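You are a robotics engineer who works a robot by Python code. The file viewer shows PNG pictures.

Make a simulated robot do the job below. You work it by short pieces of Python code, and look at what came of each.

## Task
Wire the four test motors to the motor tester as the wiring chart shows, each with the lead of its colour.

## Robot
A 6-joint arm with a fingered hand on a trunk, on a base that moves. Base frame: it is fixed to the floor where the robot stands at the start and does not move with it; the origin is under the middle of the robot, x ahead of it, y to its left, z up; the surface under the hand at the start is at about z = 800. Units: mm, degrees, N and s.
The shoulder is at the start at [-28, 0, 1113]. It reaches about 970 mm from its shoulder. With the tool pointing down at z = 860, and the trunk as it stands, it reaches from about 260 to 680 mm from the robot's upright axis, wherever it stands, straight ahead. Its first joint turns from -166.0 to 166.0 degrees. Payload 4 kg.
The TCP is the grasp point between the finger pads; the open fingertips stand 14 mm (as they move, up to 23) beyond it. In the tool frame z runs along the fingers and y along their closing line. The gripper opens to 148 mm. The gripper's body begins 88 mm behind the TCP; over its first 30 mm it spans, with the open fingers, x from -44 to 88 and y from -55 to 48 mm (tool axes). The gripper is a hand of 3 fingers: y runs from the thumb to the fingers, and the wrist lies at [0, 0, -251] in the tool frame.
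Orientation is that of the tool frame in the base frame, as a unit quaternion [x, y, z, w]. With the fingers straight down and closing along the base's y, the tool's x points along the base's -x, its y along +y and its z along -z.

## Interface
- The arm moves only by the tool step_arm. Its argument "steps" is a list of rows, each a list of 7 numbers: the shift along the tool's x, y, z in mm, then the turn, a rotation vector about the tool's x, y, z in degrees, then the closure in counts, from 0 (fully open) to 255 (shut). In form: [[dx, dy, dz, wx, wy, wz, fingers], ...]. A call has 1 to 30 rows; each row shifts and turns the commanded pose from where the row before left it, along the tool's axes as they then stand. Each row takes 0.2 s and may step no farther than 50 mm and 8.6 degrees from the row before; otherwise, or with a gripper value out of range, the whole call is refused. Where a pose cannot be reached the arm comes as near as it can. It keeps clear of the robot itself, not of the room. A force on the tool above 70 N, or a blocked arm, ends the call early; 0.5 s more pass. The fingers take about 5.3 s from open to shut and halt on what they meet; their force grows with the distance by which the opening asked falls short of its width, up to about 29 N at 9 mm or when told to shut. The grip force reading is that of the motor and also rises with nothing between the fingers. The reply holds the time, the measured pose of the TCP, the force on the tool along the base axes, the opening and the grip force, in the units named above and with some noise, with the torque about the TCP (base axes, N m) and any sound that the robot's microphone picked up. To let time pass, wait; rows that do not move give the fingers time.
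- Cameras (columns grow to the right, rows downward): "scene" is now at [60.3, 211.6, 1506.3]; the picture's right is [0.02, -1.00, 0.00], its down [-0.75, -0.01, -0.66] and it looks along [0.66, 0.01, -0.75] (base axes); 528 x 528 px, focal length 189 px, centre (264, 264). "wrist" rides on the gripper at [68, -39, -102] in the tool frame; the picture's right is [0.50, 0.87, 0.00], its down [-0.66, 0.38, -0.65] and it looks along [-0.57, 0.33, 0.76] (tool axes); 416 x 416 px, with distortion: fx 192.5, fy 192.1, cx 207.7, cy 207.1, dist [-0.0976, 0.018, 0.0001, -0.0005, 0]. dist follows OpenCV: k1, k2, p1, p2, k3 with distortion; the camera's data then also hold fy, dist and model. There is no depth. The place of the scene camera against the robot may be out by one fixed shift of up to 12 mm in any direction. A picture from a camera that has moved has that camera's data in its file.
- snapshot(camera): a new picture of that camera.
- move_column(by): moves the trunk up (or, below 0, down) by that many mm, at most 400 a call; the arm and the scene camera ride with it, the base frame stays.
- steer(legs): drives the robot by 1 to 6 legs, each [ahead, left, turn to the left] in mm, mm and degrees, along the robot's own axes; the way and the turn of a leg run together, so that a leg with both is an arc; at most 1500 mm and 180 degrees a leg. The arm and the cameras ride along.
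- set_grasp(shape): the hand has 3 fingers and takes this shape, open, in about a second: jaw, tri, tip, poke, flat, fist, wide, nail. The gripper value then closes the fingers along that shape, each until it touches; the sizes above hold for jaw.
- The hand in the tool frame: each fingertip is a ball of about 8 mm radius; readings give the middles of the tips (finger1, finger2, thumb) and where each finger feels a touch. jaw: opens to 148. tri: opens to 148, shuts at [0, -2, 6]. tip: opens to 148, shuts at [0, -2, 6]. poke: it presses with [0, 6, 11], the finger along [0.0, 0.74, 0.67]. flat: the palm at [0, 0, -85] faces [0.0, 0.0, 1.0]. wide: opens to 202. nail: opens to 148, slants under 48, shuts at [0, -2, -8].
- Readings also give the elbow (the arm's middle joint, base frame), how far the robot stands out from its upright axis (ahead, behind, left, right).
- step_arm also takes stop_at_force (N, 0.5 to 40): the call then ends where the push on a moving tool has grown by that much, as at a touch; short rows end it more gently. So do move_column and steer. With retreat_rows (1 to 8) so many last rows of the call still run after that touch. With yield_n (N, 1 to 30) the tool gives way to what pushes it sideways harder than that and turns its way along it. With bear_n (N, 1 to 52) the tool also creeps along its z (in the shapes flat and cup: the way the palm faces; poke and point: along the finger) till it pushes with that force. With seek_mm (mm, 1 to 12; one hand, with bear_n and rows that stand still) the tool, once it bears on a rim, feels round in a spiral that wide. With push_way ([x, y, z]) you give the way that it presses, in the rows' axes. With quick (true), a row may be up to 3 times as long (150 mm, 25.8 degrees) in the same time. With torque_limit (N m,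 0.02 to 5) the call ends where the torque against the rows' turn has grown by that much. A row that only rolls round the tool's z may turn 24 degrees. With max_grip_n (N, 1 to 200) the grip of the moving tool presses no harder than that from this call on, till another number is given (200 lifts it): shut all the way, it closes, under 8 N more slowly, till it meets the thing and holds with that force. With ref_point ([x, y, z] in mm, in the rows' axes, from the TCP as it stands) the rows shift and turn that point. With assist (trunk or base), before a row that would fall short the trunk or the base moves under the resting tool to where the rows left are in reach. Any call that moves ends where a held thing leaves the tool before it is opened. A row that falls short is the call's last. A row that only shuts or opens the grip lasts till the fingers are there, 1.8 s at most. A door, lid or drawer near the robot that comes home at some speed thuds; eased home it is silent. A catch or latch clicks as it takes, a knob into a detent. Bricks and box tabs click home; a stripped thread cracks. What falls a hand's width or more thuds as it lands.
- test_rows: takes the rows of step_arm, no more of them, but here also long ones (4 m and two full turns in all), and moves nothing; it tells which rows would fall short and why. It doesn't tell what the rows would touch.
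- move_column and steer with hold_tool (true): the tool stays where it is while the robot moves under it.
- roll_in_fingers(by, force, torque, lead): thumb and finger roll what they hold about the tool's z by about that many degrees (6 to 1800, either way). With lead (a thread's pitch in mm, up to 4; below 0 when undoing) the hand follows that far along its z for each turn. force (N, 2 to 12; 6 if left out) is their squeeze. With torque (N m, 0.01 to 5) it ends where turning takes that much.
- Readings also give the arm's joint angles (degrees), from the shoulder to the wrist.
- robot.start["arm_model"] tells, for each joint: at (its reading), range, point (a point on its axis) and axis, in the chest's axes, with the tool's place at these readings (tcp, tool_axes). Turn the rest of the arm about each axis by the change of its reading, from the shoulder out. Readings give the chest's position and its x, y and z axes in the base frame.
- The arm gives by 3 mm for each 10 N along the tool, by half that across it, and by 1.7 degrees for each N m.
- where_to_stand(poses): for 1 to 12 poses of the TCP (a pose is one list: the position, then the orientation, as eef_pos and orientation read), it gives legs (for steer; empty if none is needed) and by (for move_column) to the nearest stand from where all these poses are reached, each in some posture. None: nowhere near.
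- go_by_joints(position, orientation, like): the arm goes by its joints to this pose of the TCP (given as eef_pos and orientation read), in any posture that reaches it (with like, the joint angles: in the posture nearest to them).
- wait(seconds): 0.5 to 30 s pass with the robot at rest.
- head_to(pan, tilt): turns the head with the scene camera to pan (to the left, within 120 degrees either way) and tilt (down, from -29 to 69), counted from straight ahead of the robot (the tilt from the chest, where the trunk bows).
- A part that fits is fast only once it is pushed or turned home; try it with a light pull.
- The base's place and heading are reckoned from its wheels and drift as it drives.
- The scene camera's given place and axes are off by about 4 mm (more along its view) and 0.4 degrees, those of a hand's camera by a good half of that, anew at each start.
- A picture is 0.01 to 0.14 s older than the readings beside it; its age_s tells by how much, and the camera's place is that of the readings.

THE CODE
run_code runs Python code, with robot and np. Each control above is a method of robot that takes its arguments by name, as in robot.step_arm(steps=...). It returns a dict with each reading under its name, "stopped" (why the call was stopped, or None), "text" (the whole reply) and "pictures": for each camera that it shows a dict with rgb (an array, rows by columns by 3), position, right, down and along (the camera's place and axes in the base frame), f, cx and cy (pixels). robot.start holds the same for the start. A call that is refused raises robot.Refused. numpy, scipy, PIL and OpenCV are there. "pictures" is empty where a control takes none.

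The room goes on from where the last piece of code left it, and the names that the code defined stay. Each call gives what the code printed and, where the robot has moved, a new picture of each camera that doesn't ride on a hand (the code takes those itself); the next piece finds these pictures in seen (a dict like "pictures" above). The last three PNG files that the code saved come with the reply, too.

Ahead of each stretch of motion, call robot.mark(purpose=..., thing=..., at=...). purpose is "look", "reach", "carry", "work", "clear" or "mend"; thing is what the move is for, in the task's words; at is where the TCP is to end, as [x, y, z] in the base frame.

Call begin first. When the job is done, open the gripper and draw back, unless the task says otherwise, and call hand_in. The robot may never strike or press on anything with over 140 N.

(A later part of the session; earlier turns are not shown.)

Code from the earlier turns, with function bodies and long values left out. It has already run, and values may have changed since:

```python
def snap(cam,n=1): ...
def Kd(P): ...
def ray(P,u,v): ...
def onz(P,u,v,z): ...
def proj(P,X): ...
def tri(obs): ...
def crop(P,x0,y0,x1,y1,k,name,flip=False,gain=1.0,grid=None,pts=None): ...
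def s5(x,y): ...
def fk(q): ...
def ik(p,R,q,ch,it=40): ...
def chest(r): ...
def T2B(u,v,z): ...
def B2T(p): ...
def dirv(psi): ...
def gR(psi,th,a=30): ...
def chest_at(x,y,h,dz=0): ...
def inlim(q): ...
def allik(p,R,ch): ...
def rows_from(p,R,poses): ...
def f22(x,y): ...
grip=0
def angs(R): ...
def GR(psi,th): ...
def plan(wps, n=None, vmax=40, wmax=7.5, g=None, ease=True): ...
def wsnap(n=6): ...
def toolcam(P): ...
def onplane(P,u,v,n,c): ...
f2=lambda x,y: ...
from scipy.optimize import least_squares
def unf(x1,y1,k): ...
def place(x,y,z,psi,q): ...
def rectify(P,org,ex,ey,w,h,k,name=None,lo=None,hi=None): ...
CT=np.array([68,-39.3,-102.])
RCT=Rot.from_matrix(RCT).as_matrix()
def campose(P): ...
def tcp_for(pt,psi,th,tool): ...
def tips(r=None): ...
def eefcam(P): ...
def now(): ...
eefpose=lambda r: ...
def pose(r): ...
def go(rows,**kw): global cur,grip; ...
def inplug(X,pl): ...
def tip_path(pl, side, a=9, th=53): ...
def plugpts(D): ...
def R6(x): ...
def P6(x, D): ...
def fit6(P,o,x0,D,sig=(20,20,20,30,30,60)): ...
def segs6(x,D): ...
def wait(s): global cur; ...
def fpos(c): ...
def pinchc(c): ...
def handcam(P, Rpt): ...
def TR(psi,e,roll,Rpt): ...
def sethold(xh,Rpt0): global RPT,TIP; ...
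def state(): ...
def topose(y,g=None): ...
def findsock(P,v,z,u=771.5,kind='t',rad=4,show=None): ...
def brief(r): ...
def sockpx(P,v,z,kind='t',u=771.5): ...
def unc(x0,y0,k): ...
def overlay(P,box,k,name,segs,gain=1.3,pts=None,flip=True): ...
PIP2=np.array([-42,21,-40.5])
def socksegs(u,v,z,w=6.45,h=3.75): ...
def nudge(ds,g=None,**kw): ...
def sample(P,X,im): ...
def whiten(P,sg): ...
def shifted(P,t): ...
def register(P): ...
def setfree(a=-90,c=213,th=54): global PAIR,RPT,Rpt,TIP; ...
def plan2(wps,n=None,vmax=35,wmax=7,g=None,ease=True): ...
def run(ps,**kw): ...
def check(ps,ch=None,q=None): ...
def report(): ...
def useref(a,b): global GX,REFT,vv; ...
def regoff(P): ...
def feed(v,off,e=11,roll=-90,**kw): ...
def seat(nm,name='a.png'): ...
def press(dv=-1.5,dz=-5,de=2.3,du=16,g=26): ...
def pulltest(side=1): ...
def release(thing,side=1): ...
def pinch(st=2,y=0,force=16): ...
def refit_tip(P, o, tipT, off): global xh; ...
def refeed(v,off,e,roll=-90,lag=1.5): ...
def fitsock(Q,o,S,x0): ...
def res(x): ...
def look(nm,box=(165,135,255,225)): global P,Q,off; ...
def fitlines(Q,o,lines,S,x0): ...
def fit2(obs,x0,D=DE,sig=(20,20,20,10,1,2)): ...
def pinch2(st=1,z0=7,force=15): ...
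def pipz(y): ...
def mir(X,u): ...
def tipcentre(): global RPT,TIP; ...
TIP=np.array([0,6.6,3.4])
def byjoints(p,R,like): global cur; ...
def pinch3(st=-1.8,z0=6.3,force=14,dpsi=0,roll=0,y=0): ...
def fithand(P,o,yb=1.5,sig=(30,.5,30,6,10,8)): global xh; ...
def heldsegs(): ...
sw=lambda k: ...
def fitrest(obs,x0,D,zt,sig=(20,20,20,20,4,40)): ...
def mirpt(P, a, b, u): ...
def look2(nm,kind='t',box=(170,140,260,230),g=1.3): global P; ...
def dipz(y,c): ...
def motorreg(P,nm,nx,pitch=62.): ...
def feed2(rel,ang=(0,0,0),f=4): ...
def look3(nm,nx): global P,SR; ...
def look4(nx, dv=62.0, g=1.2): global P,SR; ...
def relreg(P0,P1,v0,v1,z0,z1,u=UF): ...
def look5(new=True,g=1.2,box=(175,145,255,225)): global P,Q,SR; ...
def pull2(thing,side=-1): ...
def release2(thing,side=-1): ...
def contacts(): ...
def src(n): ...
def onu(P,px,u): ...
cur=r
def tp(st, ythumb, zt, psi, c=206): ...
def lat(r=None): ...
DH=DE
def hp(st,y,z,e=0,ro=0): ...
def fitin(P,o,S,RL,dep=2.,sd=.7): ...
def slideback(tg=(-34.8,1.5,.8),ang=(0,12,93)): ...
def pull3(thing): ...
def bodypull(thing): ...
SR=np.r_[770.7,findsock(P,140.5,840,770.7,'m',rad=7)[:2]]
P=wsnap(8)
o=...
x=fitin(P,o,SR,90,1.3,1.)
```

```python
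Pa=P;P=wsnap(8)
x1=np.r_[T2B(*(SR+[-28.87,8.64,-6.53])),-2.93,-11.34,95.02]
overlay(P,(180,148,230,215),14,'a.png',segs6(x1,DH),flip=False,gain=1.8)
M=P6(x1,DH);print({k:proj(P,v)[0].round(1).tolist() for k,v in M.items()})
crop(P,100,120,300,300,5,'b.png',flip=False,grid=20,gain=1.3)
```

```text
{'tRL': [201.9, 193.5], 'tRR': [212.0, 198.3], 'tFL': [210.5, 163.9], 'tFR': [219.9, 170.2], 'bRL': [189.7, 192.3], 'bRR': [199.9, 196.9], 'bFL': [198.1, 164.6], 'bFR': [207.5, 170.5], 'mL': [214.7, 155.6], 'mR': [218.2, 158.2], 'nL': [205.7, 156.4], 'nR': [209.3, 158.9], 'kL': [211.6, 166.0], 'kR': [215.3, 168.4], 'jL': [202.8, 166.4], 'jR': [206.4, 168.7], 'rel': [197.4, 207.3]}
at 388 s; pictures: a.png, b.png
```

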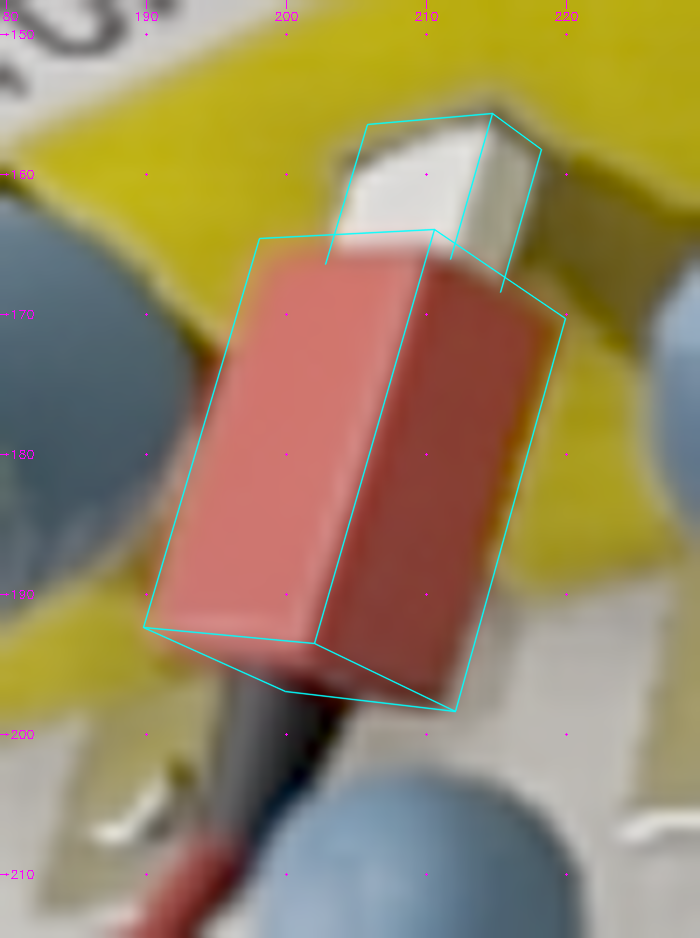

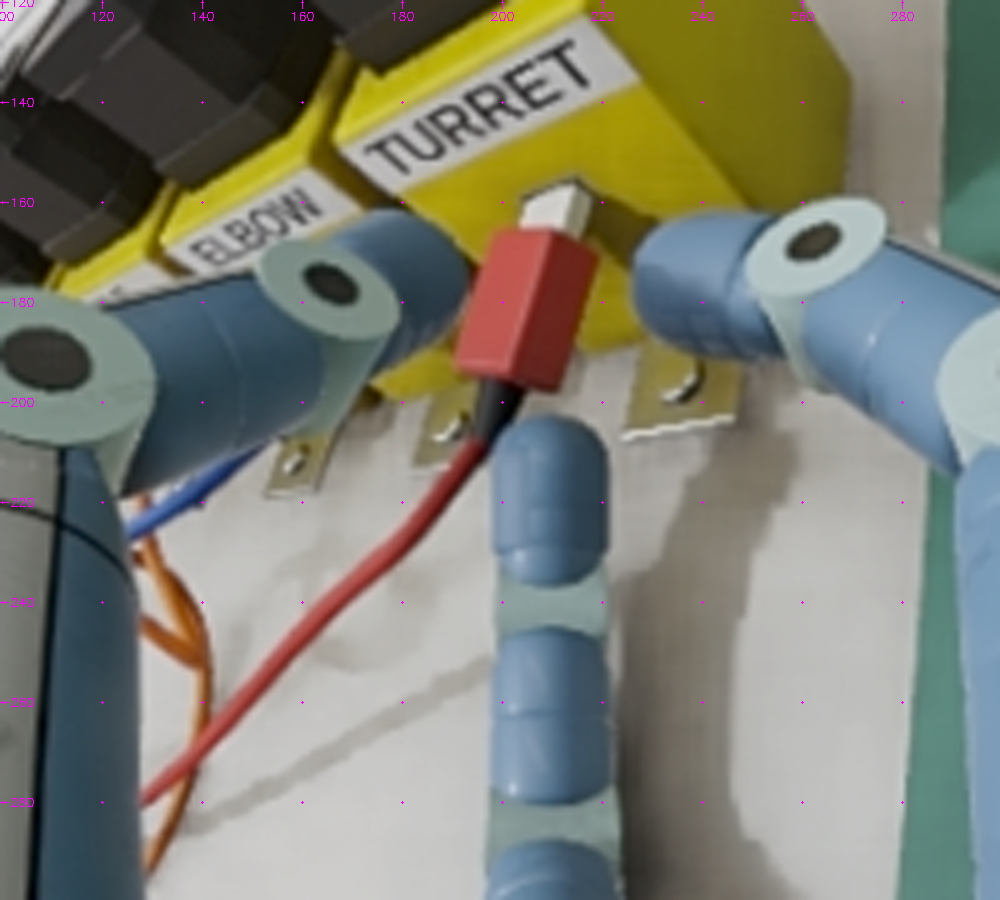

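```python
def f2pose(q,ang,c=None,loc=None):
    R=TR(*ang,RPT);b=RCT[:,0]*1.5-RCT[:,1]*.5
    t=np.array(cur['fingertips'][1]) if loc is None else loc
    return (T2B(*(SR+q))-R@(t+b),R,grip if c is None else c)
def show(ps):
    for p,R,c in ps:
        b=RCT[:,0]*1.5-RCT[:,1]*.5
        print(c,[(B2T(p+R@(t+b))-SR).round(1).tolist() for t in fpos(c)],'pip',(B2T(p+R@PIP2)-SR)[2].round(1),'state',(B2T(p+R@TIP)-SR).round(1))
show([(*pose(cur),grip)])
ps=[f2pose(q,a) for q,a in [((-41,.9,-15.3),(0,15,92)),((-39.5,2.5,-19),(0,17.5,91)),((-37.5,6.5,-21),(0,19,90)),((-35.8,11.5,-20.9),(0,19,90)),((-35,14.2,-20),(0,18.5,90))]]
show(ps);check(ps)
r=run(ps);lat();look5()
overlay(P,(175,148,235,225),12,'a.png',segs6(np.r_[T2B(*(SR+[-28.87,8.64,-6.53])),-2.93,-11.34,95.02],DH),flip=False,gain=1.8)
```

```text
209.0 [[-26.0, -29.5, -1.3], [-42.3, 1.3, -13.6], [-33.8, -2.0, 22.2]] pip -22.8 state [-37.2  -3.    4.3]
209.0 [[-25.1, -29.3, -3.0], [-41.8, 1.3, -15.1], [-32.4, -1.7, 20.5]] pip -22.9 state [-36.3  -2.8   2.7]
209.0 [[-22.9, -27.6, -7.2], [-40.3, 2.9, -18.8], [-29.2, 0.2, 16.4]] pip -24.1 state [-33.9  -1.1  -1.2]
209.0 [[-20.4, -23.3, -9.4], [-38.3, 6.9, -20.8], [-26.2, 4.6, 14.1]] pip -24.5 state [-31.4   3.1  -3.4]
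209.0 [[-18.7, -18.3, -9.3], [-36.6, 11.9, -20.7], [-24.5, 9.6, 14.2]] pip -24.4 state [-29.7   8.1  -3.3]
209.0 [[-18.0, -15.6, -8.2], [-35.8, 14.6, -19.8], [-24.0, 12.4, 15.2]] pip -24.0 state [-29.   10.9  -2.3]
n 5 qmin [ 23.  56. 130. -37. -94. 154.] qmax [ 25.  59. 130. -35. -88. 156.] dq 4.0 step 5.3 2.69
t 388.8 state [740.08 151.7  837.77  -0.16  18.78  89.59] F [0.65 0.17 0.5 ] M [-0.03 -0.    0.02] gap 26.2 0.1 stop None []
gap 26.2 g 0.1 r [20.7, 20.9, 20.6] lat [0.4, -0.6, 0.0] z [5.9, 6.2, 5.6] --- pair 36.3
relreg [2.09 0.91 0.51] rms 0.16
state [-28.53   9.73  -1.59] tips [[-18.4, -14.9, -7.0], [-35.3, 14.1, -18.5], [-24.5, 12.0, 16.1]] [[17.7, 10.7, 5.9], [-17.8, 11.0, 6.2], [0.0, -20.6, 5.6]] None pip [-88.55  10.59 -22.88]
at 389 s; pictures: scene, a.png
```

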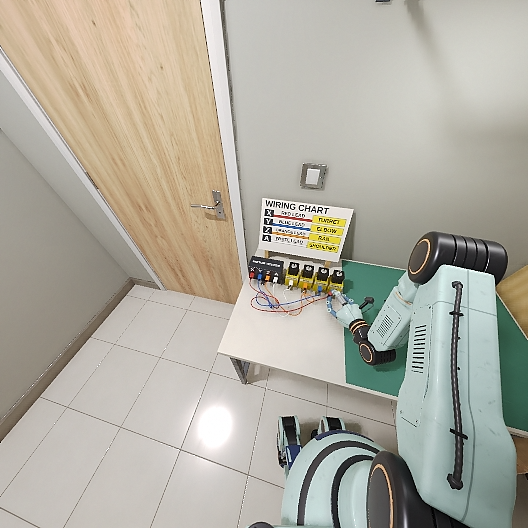

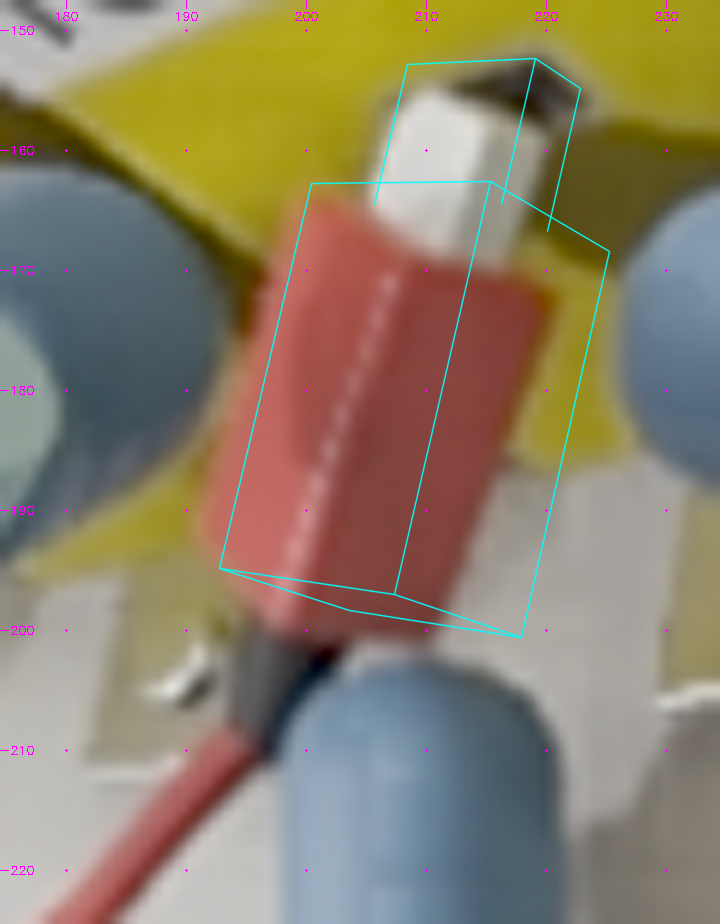

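```python
P=wsnap(8)
crop(P,185,148,228,215,15,'b.png',flip=False,grid=5,gain=1.5)
crop(P,80,120,300,320,5,'c.png',flip=False,grid=20,gain=1.3)
def fitfree(P,o,x0,pri=None):
    def res(x):
        M=P6(x,DH)
        e=np.concatenate([proj(P,M[k])[0]-v for k,v in o.items()])/.5
        return np.r_[e,pri(M,x)] if pri else e
    s=least_squares(res,x0);x=s.x;M=P6(x,DH)
    print('rear',B2T(x[:3])-SR,x[3:],'maxres',np.abs(s.fun[:2*len(o)]).max()*.5,'sd',np.sqrt(np.diag(np.linalg.inv(s.jac.T@s.jac))))
    print({k:(B2T(M[k])-SR).round(1).tolist() for k in ('mL','mR','nL','nR')})
    p,R=pose(cur);b=R@(RCT[:,0]*1.5-RCT[:,1]*.5);Rp=R6(np.r_[x[:5],x[5]-90])
    print('tips in plug',[(Rp.T@(t+b-x[:3])).round(1).tolist() for t in tips()])
    return x
o={'tFL':(208.0,168.7),'bFL':(198.6,162.3),'tFR':(221.7,171.0),'tRR':(210.2,202.0),'tRL':(197.7,201.0),'bRL':(190.0,192.3),'mL':(214.8,156.5),'mR':(220.3,157.7)}
x=fitfree(P,o,np.r_[T2B(*(SR+[-26,17,-8])),-20,-12,95],lambda M,x:((B2T(M['nL']+M['nR'])/2-SR)[1:]-[5,0])/[1,.8])
overlay(P,(175,148,235,225),12,'a.png',segs6(x,DH)+socksegs(*SR),flip=False,gain=1.6)
```

```text
rear [-24.62  18.67 -10.79] [-24.09 -21.15  88.18] maxres 0.9995629784021673 sd [0.41 0.64 0.55 1.14 0.91 1.64]
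{'mL': [-3.4, -2.9, 3.4], 'mR': [-2.1, -4.0, -0.9], 'nL': [2.6, 5.1, 3.1], 'nR': [3.9, 4.0, -1.2]}
tips in plug [[25.4, -23.8, -7.3], [-7.4, -10.3, -6.5], [14.3, -6.5, 22.2]]
at 389 s; pictures: b.png, c.png, a.png
```

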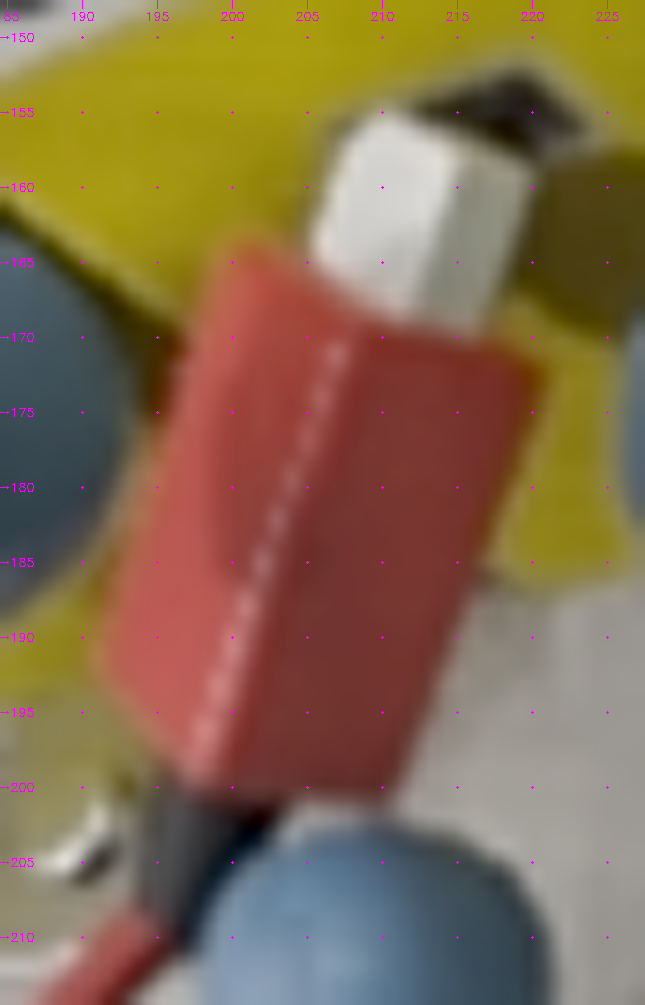

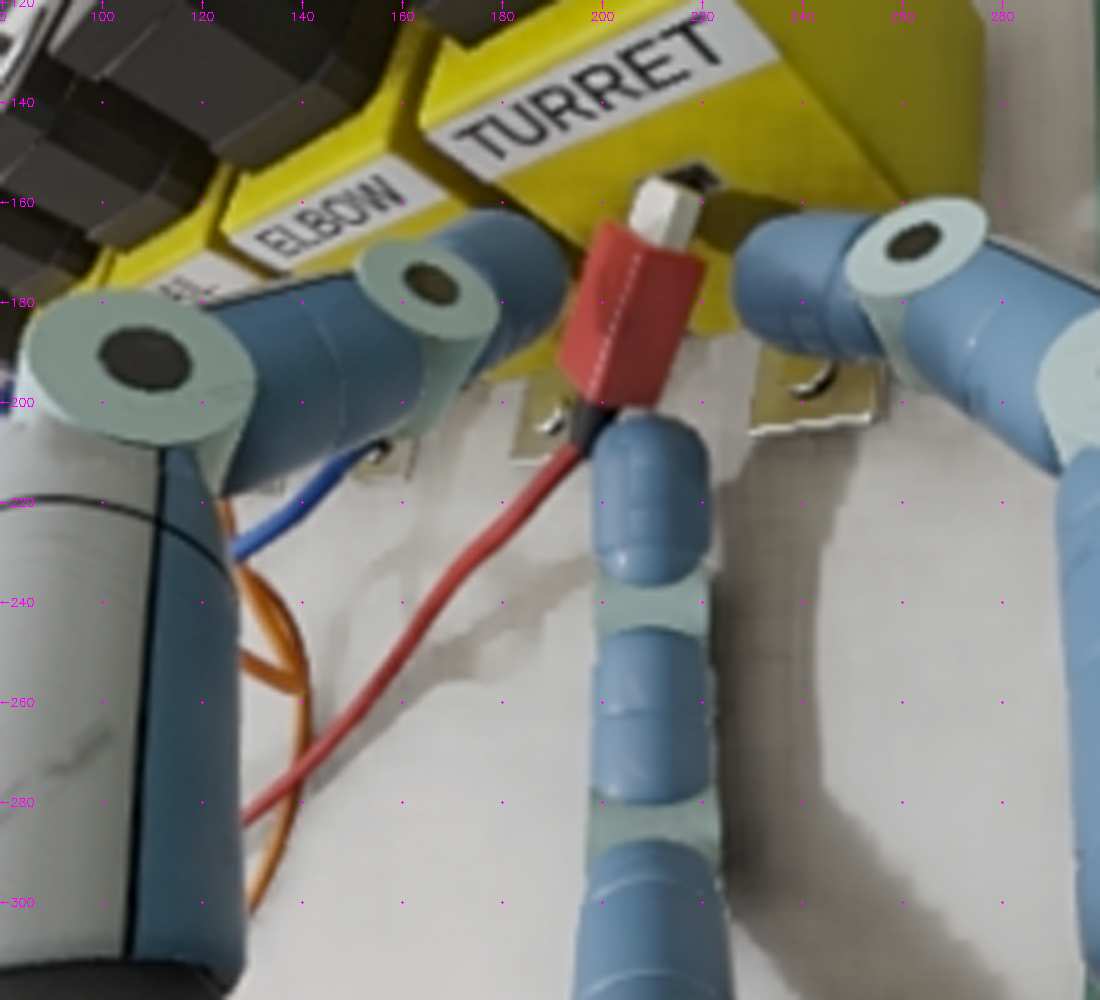

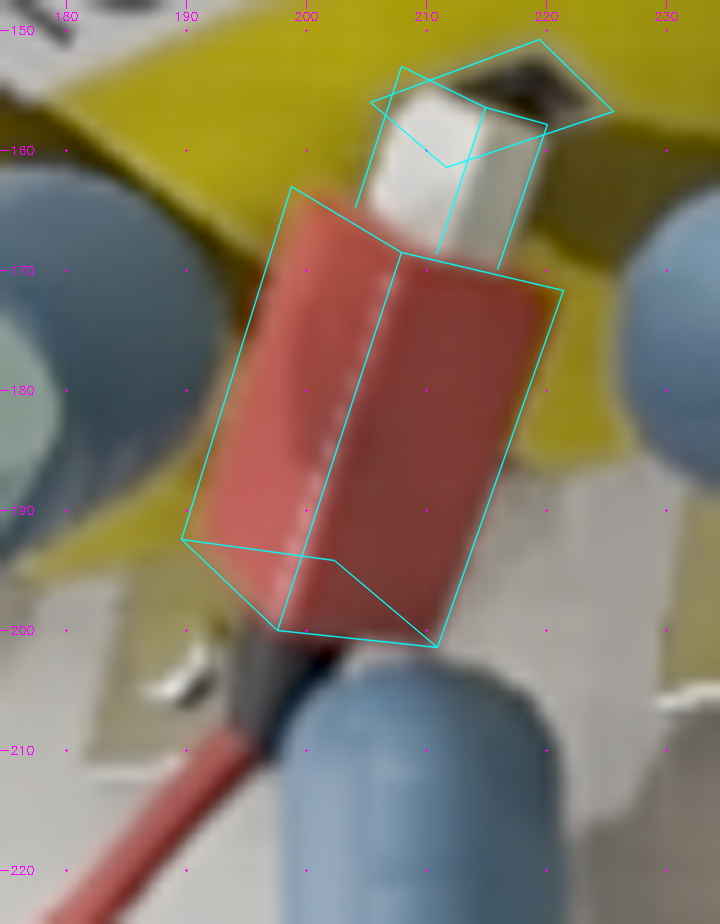

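```python
x2=x.copy();x2r=B2T(x[:3])-SR;Pb=P
r=nudge([np.array([-1.1,-5.5,2.0])*a for a in (.15,.5,.85,1)]);lat();look5()
overlay(P,(175,148,235,225),12,'a.png',segs6(np.r_[T2B(*(SR+x2r)),x2[3:]],DH)+socksegs(*SR),flip=False,gain=1.6)
```

```text
t 390.0 state [739.41 146.69 840.33  -0.05  18.77  89.67] F [ 0.87  0.22 -0.9 ] M [ 0.03  0.01 -0.04] gap 26.2 0.1 stop None []
gap 26.2 g 0.1 r [20.7, 20.9, 20.6] lat [0.4, -0.6, 0.0] z [5.9, 6.2, 5.6] --- pair 36.3
relreg [ 1.42  1.12 -0.51] rms 0.16
state [-29.87   4.94  -0.06] tips [[-19.7, -19.6, -5.5], [-36.6, 9.4, -17.0], [-25.9, 7.2, 17.6]] [[17.7, 10.7, 5.9], [-17.8, 11.0, 6.2], [0.0, -20.6, 5.6]] None pip [-89.88   5.75 -21.38]
at 390 s; pictures: scene, a.png
```

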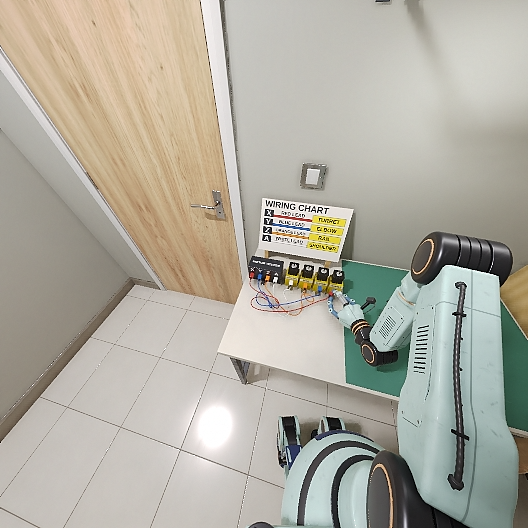

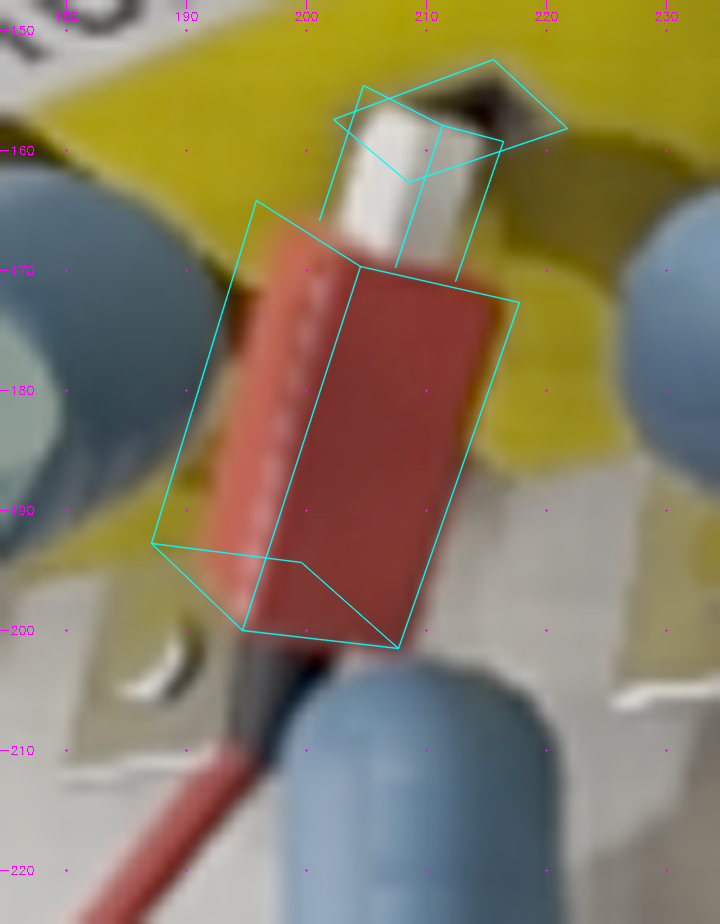

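```python
P=wsnap(8)
crop(P,185,148,228,215,15,'b.png',flip=False,grid=5,gain=1.5)
o={'tFL':(202.3,167.0),'bFL':(197.5,164.5),'tFR':(216.8,171.0),'tRR':(208.2,202.7),'tRL':(194.6,201.0),'bRL':(190.3,194.8),'mL':(209.8,156.3),'mR':(215,158.2)}
x=fitfree(P,o,np.r_[T2B(*(SR+[-26,17,-8])),-20,-12,75],lambda M,x:((B2T(M['nL']+M['nR'])/2-SR)[1:]-[5,0])/[1,.8])
overlay(P,(175,148,235,225),12,'a.png',segs6(x,DH)+socksegs(*SR),flip=False,gain=1.6)
M=P6(x,DH);print({k:(B2T(v)-SR).round(1).tolist() for k,v in M.items()})
```

```text
rear [-26.61  15.53 -10.18] [-17.38 -21.08  71.48] maxres 1.2651900661287243 sd [0.41 0.69 0.58 1.13 0.95 1.56]
{'mL': [-2.9, -2.4, 5.2], 'mR': [-2.3, -4.5, 1.1], 'nL': [2.7, 5.3, 2.2], 'nR': [3.4, 3.2, -1.8]}
tips in plug [[24.3, -24.8, -13.7], [-6.9, -8.7, -8.6], [15.2, -14.5, 19.5]]
{'tRL': [-31.4, 12.8, -2.8], 'tRR': [-29.7, 7.5, -13.4], 'tFL': [-11.9, 1.8, 5.8], 'tFR': [-10.2, -3.5, -4.8], 'bRL': [-23.5, 23.6, -6.9], 'bRR': [-21.8, 18.3, -17.6], 'bFL': [-4.0, 12.6, 1.7], 'bFR': [-2.3, 7.3, -8.9], 'mL': [-2.9, -2.4, 5.2], 'mR': [-2.3, -4.5, 1.1], 'nL': [2.7, 5.3, 2.2], 'nR': [3.4, 3.2, -1.8], 'kL': [-10.2, 1.7, 2.0], 'kR': [-9.6, -0.3, -2.1], 'jL': [-4.6, 9.4, -1.0], 'jR': [-3.9, 7.4, -5.1], 'rel': [-34.7, 20.1, -13.8]}
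at 390 s; pictures: b.png, a.png
```

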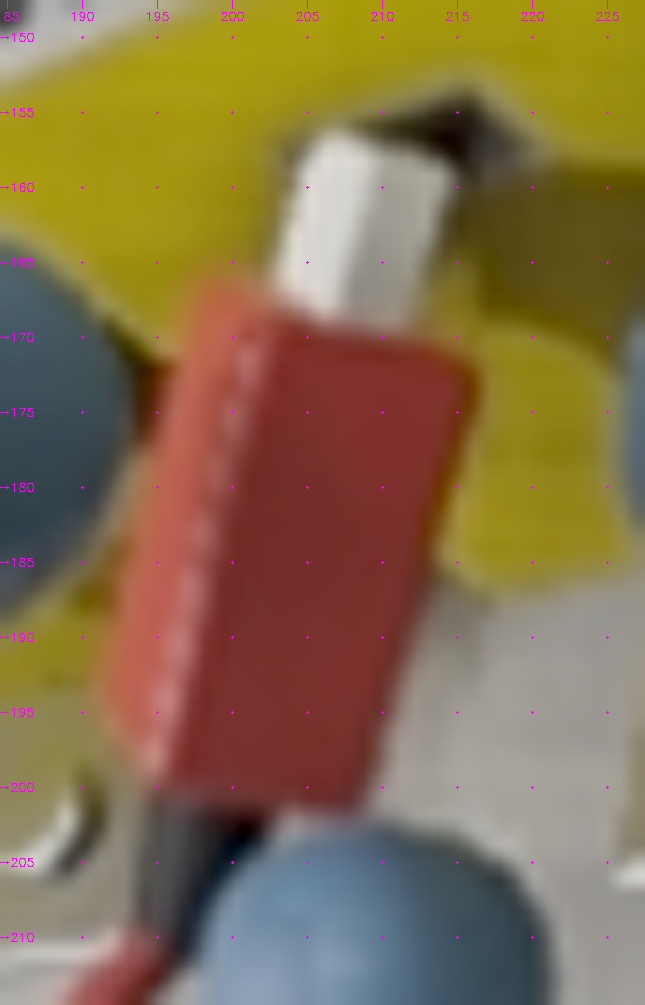

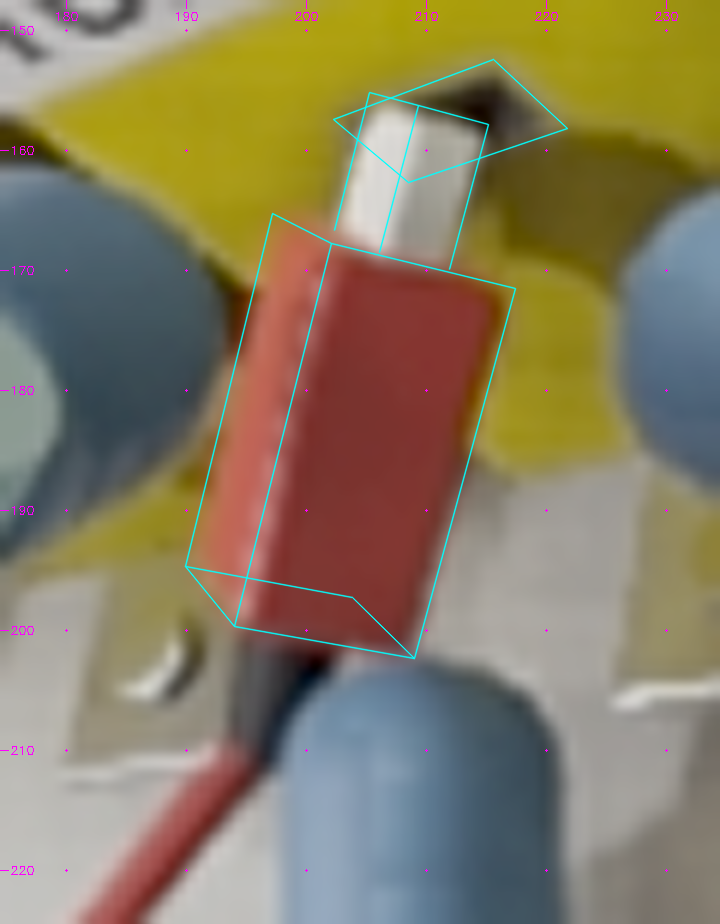

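```python
robot.mark(purpose='mend',thing='red plug (let it down for a new grip)',at=(pose(cur)[0]+T2B(-8,-6,-8)).tolist())
ps=[f2pose(q,a) for q,a in [((-35.8,7.2,-18.7),(0,19.5,89.5)),((-35.6,5.5,-21.5),(0,21.5,89)),((-36,3.5,-24.5),(0,23.5,88)),((-38.5,2,-26.5),(0,25,87)),((-42,1,-27),(0,25.5,86)),((-44,0.5,-27),(0,25.5,85))]]
show(ps);check(ps)
r=run(ps);lat();look5()
crop(P,100,110,300,310,5,'a.png',flip=False,grid=20,gain=1.3)
```

```text
209.0 [[-18.5, -22.5, -7.1], [-36.6, 7.6, -18.4], [-24.1, 5.6, 16.3]] pip -21.6 state [-29.5   4.   -1.1]
209.0 [[-17.8, -24.2, -10.5], [-36.4, 5.9, -21.2], [-22.7, 3.9, 13.1]] pip -22.5 state [-28.7   2.3  -4.1]
209.0 [[-17.6, -26.0, -13.9], [-36.8, 3.9, -24.2], [-21.8, 2.3, 9.6]] pip -23.4 state [-28.4   0.5  -7.4]
209.0 [[-19.6, -27.2, -16.2], [-39.3, 2.4, -26.2], [-23.3, 1.3, 7.1]] pip -23.9 state [-30.4  -0.8  -9.6]
209.0 [[-22.8, -27.9, -16.5], [-42.8, 1.4, -26.7], [-26.4, 0.8, 6.5]] pip -23.7 state [-33.7  -1.5 -10.1]
209.0 [[-24.5, -28.1, -16.1], [-44.8, 0.9, -26.7], [-28.3, 1.0, 6.4]] pip -23.4 state [-35.6  -1.7 -10.1]
n 6 qmin [ 24.  51. 130. -39. -86. 156.] qmax [ 25.  55. 131. -36. -76. 159.] dq 3.0 step 3.6 2.24
t 391.5 state [734.58 140.63 830.72   0.26  25.07  85.27] F [0.17 0.78 0.3 ] M [-0.01  0.01 -0.02] gap 26.2 0.0 stop None []
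gap 26.2 g 0.0 r [20.7, 20.9, 20.6] lat [0.4, -0.6, 0.0] z [5.9, 6.2, 5.6] --- pair 36.3
relreg [ 0.69  0.17 -0.56] rms 0.18
state [-35.43  -2.07  -9.72] tips [[-25.1, -26.6, -15.3], [-44.4, 1.3, -25.9], [-29.4, 1.2, 7.2]] [[17.7, 10.7, 5.9], [-17.8, 11.0, 6.2], [0.0, -20.6, 5.6]] None pip [-97.57  -4.19 -23.53]
at 392 s; pictures: scene, a.png
```

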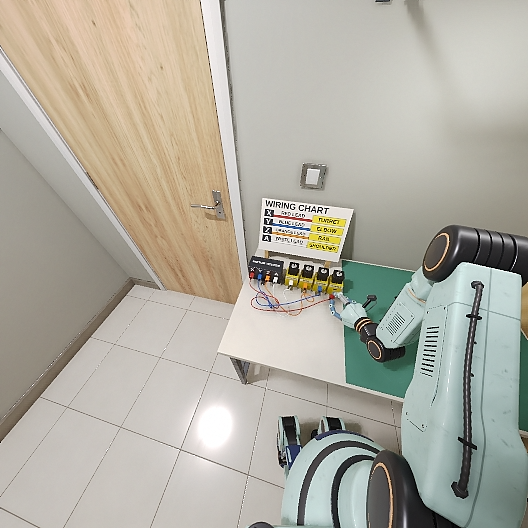

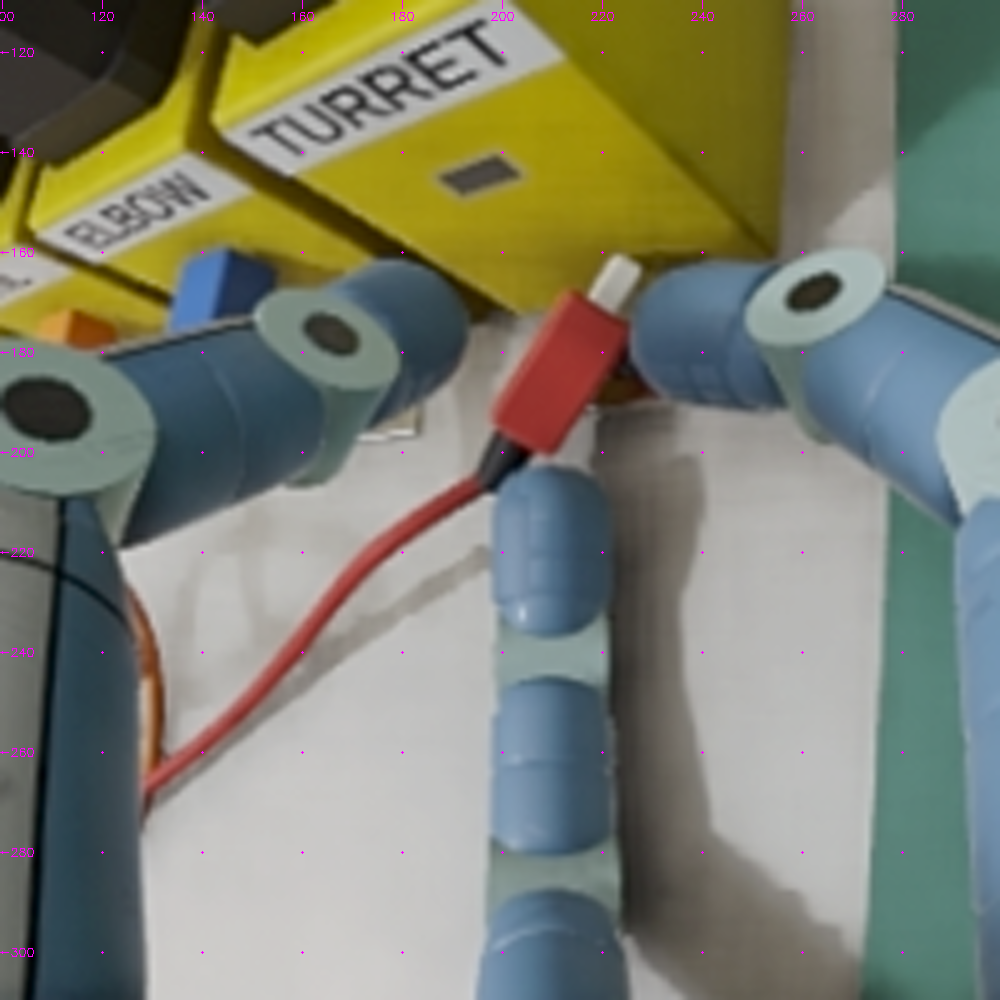

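```python
P=wsnap(8)
crop(P,188,155,235,215,17,'b.png',flip=False,grid=5,gain=1.5)
```

```text
at 392 s; pictures: b.png
```

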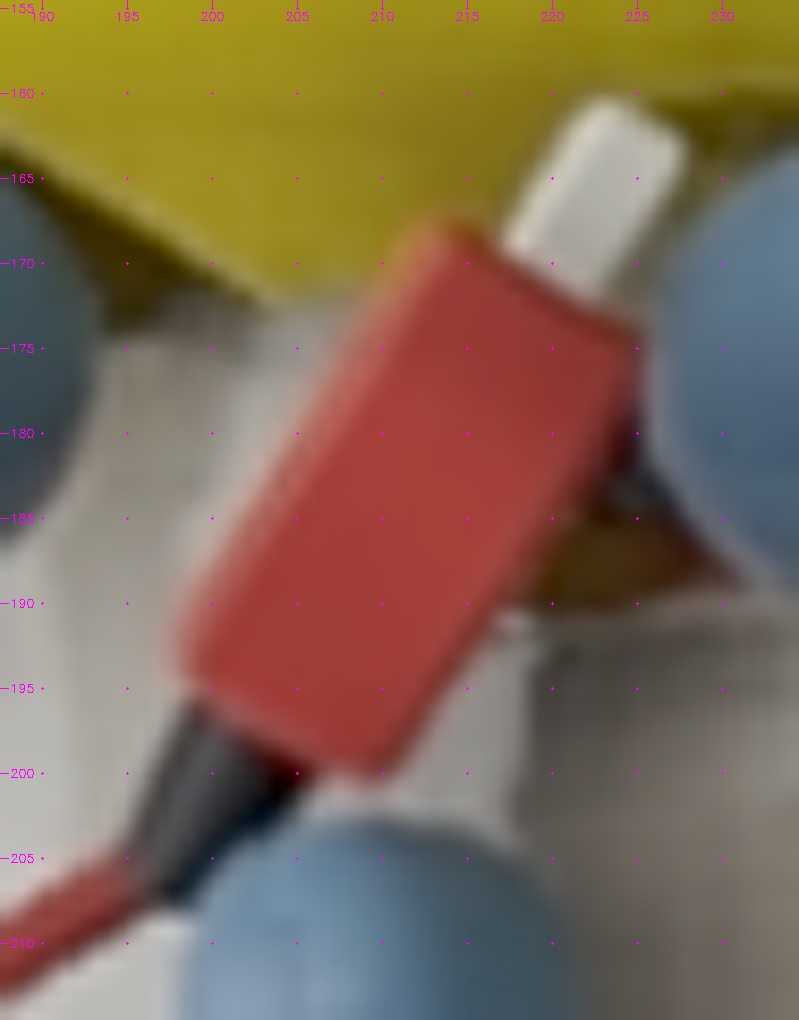

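```python
o={'tFL':(213.6,166.8),'tFR':(226.3,174.2),'tRR':(210.0,201.7),'tRL':(197.5,195.3),'bRL':(196.6,192.3),'bFL':(211.5,167.3),'mL':(223,159.7),'mR':(228.2,162.7),'rel':(196,206.8)}
x=fitfree(P,o,np.r_[T2B(*(SR+[-32,5,-18])),-20,0,50])
overlay(P,(188,155,235,215),17,'a.png',segs6(x,DH),flip=False,gain=1.6)
M=P6(x,DH);print({k:(B2T(v)-SR).round(1).tolist() for k,v in M.items()})
p,R=pose(cur);bb=R@(RCT[:,0]*1.5-RCT[:,1]*.5);TT=[t+bb for t in tips()]
def pri(M,x):
    Rp=R6(np.r_[x[:5],x[5]-90]);q=Rp.T@(TT[1]-x[:3]);return [(np.hypot(q[1],q[2])-12.2)/.3]
xx=fitfree(P,o,x,pri)
M=P6(xx,DH);print({k:(B2T(v)-SR).round(1).tolist() for k,v in M.items()})
S=snap('scene',6);crop(S,305,275,365,325,16,'c.png',flip=False,grid=10,gain=1.0)
```

```text
rear [-30.58   9.19 -25.98] [-19.89   0.31  51.86] maxres 1.1928229998993345 sd [0.34 0.82 0.88 1.05 1.15 1.5 ]
{'mL': [-3.9, -10.4, -21.3], 'mR': [-5.4, -12.8, -24.9], 'nL': [0.3, -3.7, -27.4], 'nR': [-1.3, -6.1, -31.1]}
tips in plug [[24.7, -28.3, -9.4], [-6.3, -11.1, -9.6], [6.2, -25.4, 21.3]]
{'tRL': [-31.5, 7.6, -16.9], 'tRR': [-35.5, 1.4, -26.4], 'tFL': [-11.1, -5.0, -17.1], 'tFR': [-15.1, -11.3, -26.5], 'bRL': [-25.7, 17.0, -25.6], 'bRR': [-29.7, 10.7, -35.0], 'bFL': [-5.3, 4.3, -25.7], 'bFR': [-9.3, -1.9, -35.2], 'mL': [-3.9, -10.4, -21.3], 'mR': [-5.4, -12.8, -24.9], 'nL': [0.3, -3.7, -27.4], 'nR': [-1.3, -6.1, -31.1], 'kL': [-11.5, -5.6, -21.2], 'kR': [-13.0, -8.0, -24.8], 'jL': [-7.4, 1.1, -27.4], 'jR': [-8.9, -1.3, -31.0], 'rel': [-39.1, 14.5, -25.9]}
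rear [-31.86   7.24 -23.83] [-19.16   0.8   51.05] maxres 1.189587086704904 sd [0.18 0.36 0.48 0.99 1.11 1.45]
{'mL': [-4.8, -12.0, -19.4], 'mR': [-6.4, -14.4, -22.9], 'nL': [-0.9, -5.3, -25.7], 'nR': [-2.4, -7.7, -29.2]}
tips in plug [[24.4, -25.4, -10.1], [-6.4, -7.7, -9.9], [6.0, -22.6, 20.7]]
{'tRL': [-32.6, 5.7, -14.8], 'tRR': [-36.6, -0.6, -24.1], 'tFL': [-12.1, -6.7, -15.1], 'tFR': [-16.1, -13.1, -24.4], 'bRL': [-27.1, 15.1, -23.6], 'bRR': [-31.1, 8.7, -32.9], 'bFL': [-6.6, 2.7, -23.9], 'bFR': [-10.6, -3.7, -33.2], 'mL': [-4.8, -12.0, -19.4], 'mR': [-6.4, -14.4, -22.9], 'nL': [-0.9, -5.3, -25.7], 'nR': [-2.4, -7.7, -29.2], 'kL': [-12.5, -7.3, -19.2], 'kR': [-14.1, -9.8, -22.8], 'jL': [-8.6, -0.6, -25.5], 'jR': [-10.1, -3.1, -29.1], 'rel': [-40.4, 12.4, -23.7]}
at 392 s; pictures: a.png, c.png
```

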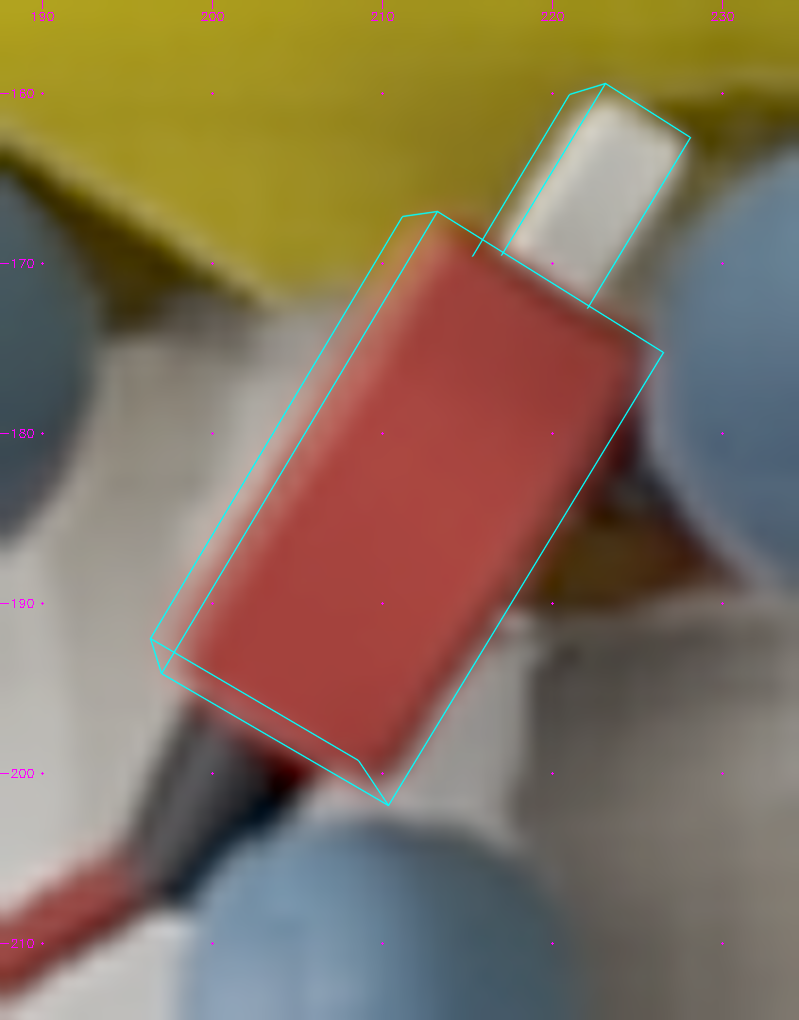

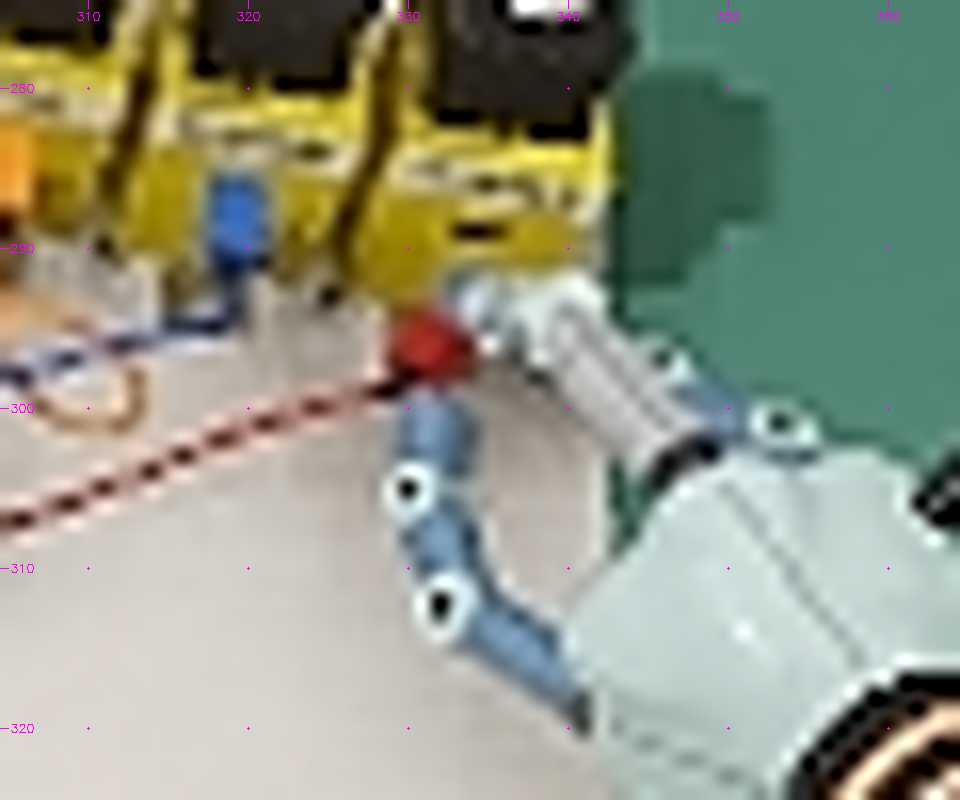

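```python
ps=[f2pose(q,a) for q,a in [((-45,0.5,-27.3),(-.5,25,84)),((-48.5,2,-28.8),(-2,24,80)),((-53,4,-30),(-4,22,74)),((-57,6,-30.3),(-6,20,68)),((-59,7,-30.3),(-7,19,64))]]
show(ps);check(ps)
r=run(ps);lat();look5()
crop(P,100,110,300,310,5,'a.png',flip=False,grid=20,gain=1.3)
```

```text
209.0 [[-25.6, -28.0, -15.8], [-45.8, 0.9, -27.0], [-29.5, 1.5, 6.2]] pip -23.9 state [-36.7  -1.4 -10.4]
209.0 [[-29.1, -25.6, -15.4], [-49.3, 2.5, -28.5], [-33.1, 5.3, 4.6]] pip -25.3 state [-40.2   1.3 -11.8]
209.0 [[-33.5, -21.9, -13.7], [-53.8, 4.5, -29.8], [-37.9, 10.7, 3.0]] pip -26.6 state [-44.9   5.1 -12.9]
209.0 [[-37.5, -18.1, -11.3], [-57.8, 6.5, -30.1], [-42.1, 16.2, 1.9]] pip -26.7 state [-49.    8.8 -13.4]
209.0 [[-39.3, -15.6, -9.8], [-59.8, 7.5, -30.2], [-44.0, 19.4, 1.1]] pip -26.3 state [-50.9  11.  -13.6]
n 5 qmin [ 17.  46. 132. -38. -76. 138.] qmax [ 25.  51. 137. -22. -71. 157.] dq 6.0 step 6.1 5.95
t 393.4 state [718.55 152.72 825.72  -6.98  19.15  63.83] F [ 1.51 -0.12  4.8 ] M [0.07 0.1  0.  ] gap 26.2 0.1 stop None []
gap 26.2 g 0.1 r [20.7, 18.2, 20.6] lat [0.4, 1.0, 0.0] z [5.9, 5.0, 5.6] -x- pair 33.1
relreg [1.28 2.13 0.53] rms 0.23
state [-50.87  11.97 -13.62] tips [[-40.1, -12.7, -10.1], [-59.4, 10.1, -26.7], [-45.0, 21.1, 1.1]] [[17.7, 10.7, 5.9], [-16.3, 8.2, 5.0], [0.0, -20.6, 5.6]] [None, [-34.4, 21.7, -4.9], None] pip [-112.83    4.09  -26.02]
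at 393 s; pictures: scene, a.png
```

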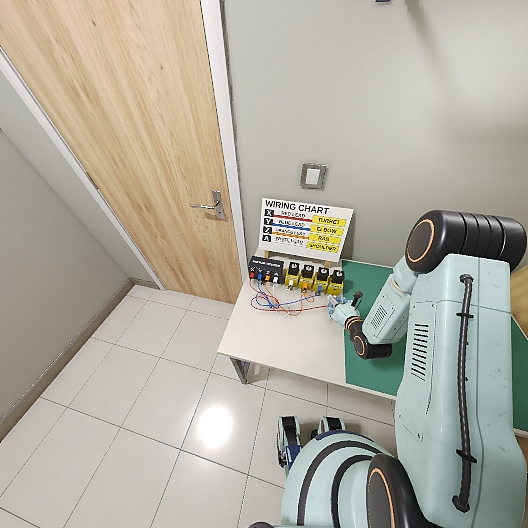

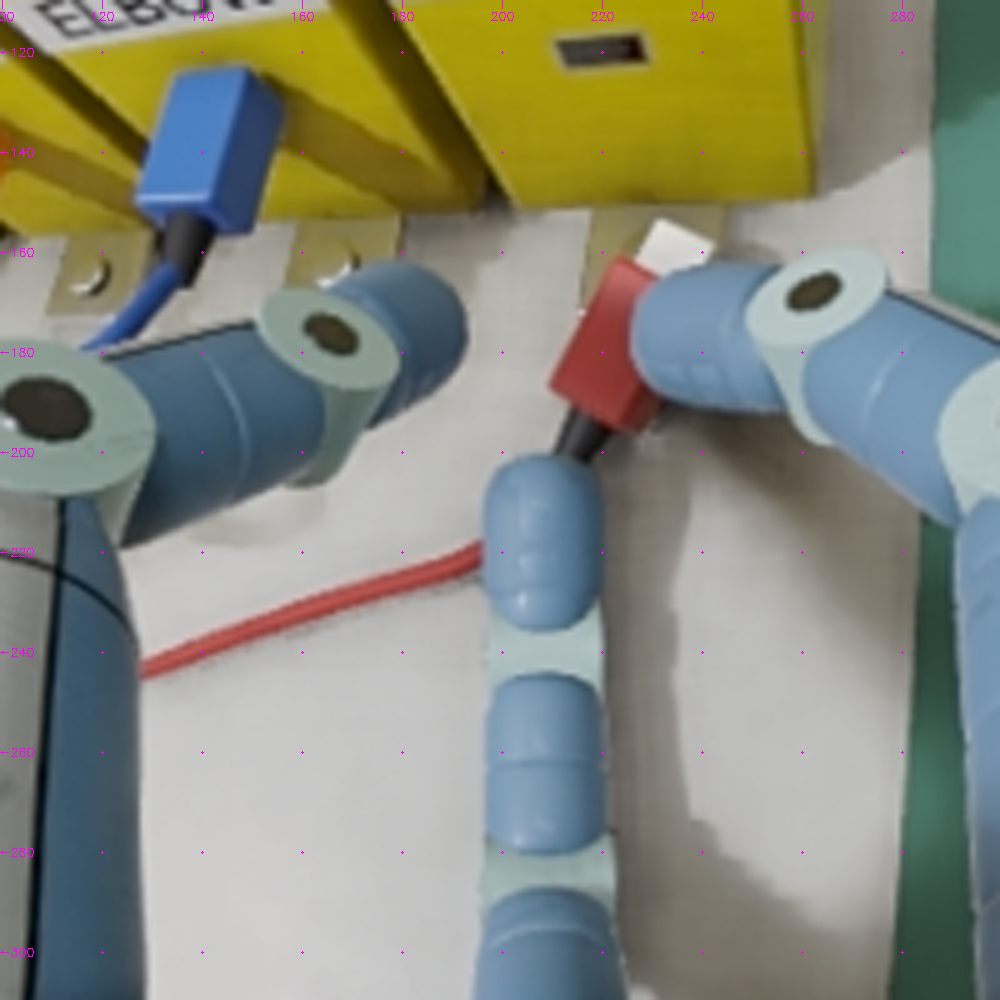

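```python
P=wsnap(8);PA=P
crop(P,200,148,250,208,17,'b.png',flip=False,grid=5,gain=1.5)
oA={'bFL':(223.0,160.0),'bRL':(209.2,186.6),'tRL':(223.5,196.3),'nL':(232,153),'mL':(242.7,158.8)}
xA=fitrest([(P,oA)],np.r_[T2B(*(SR+[-35,0,-34])),-10,-5,90],DH,798,sig=(20,20,20,20,10,40))
print(B2T(xA[:3])-SR,SR)
overlay(P,(200,148,250,208),17,'a.png',segs6(xA,DH),flip=False,gain=1.6)
print(CT,RCT,PIP2)
```

```text
fit [727.91 146.75 805.34] [-14.17  -7.33 103.32] maxres 0.9515226289108512
[-41.51   6.01 -34.  ] [769.42 140.74 839.34]
[  68.   -39.3 -102. ] [[ 0.5  -0.65 -0.57]
 [ 0.87  0.38  0.33]
 [ 0.   -0.65  0.76]] [-42.   21.  -40.5]
at 393 s; pictures: b.png, a.png
```

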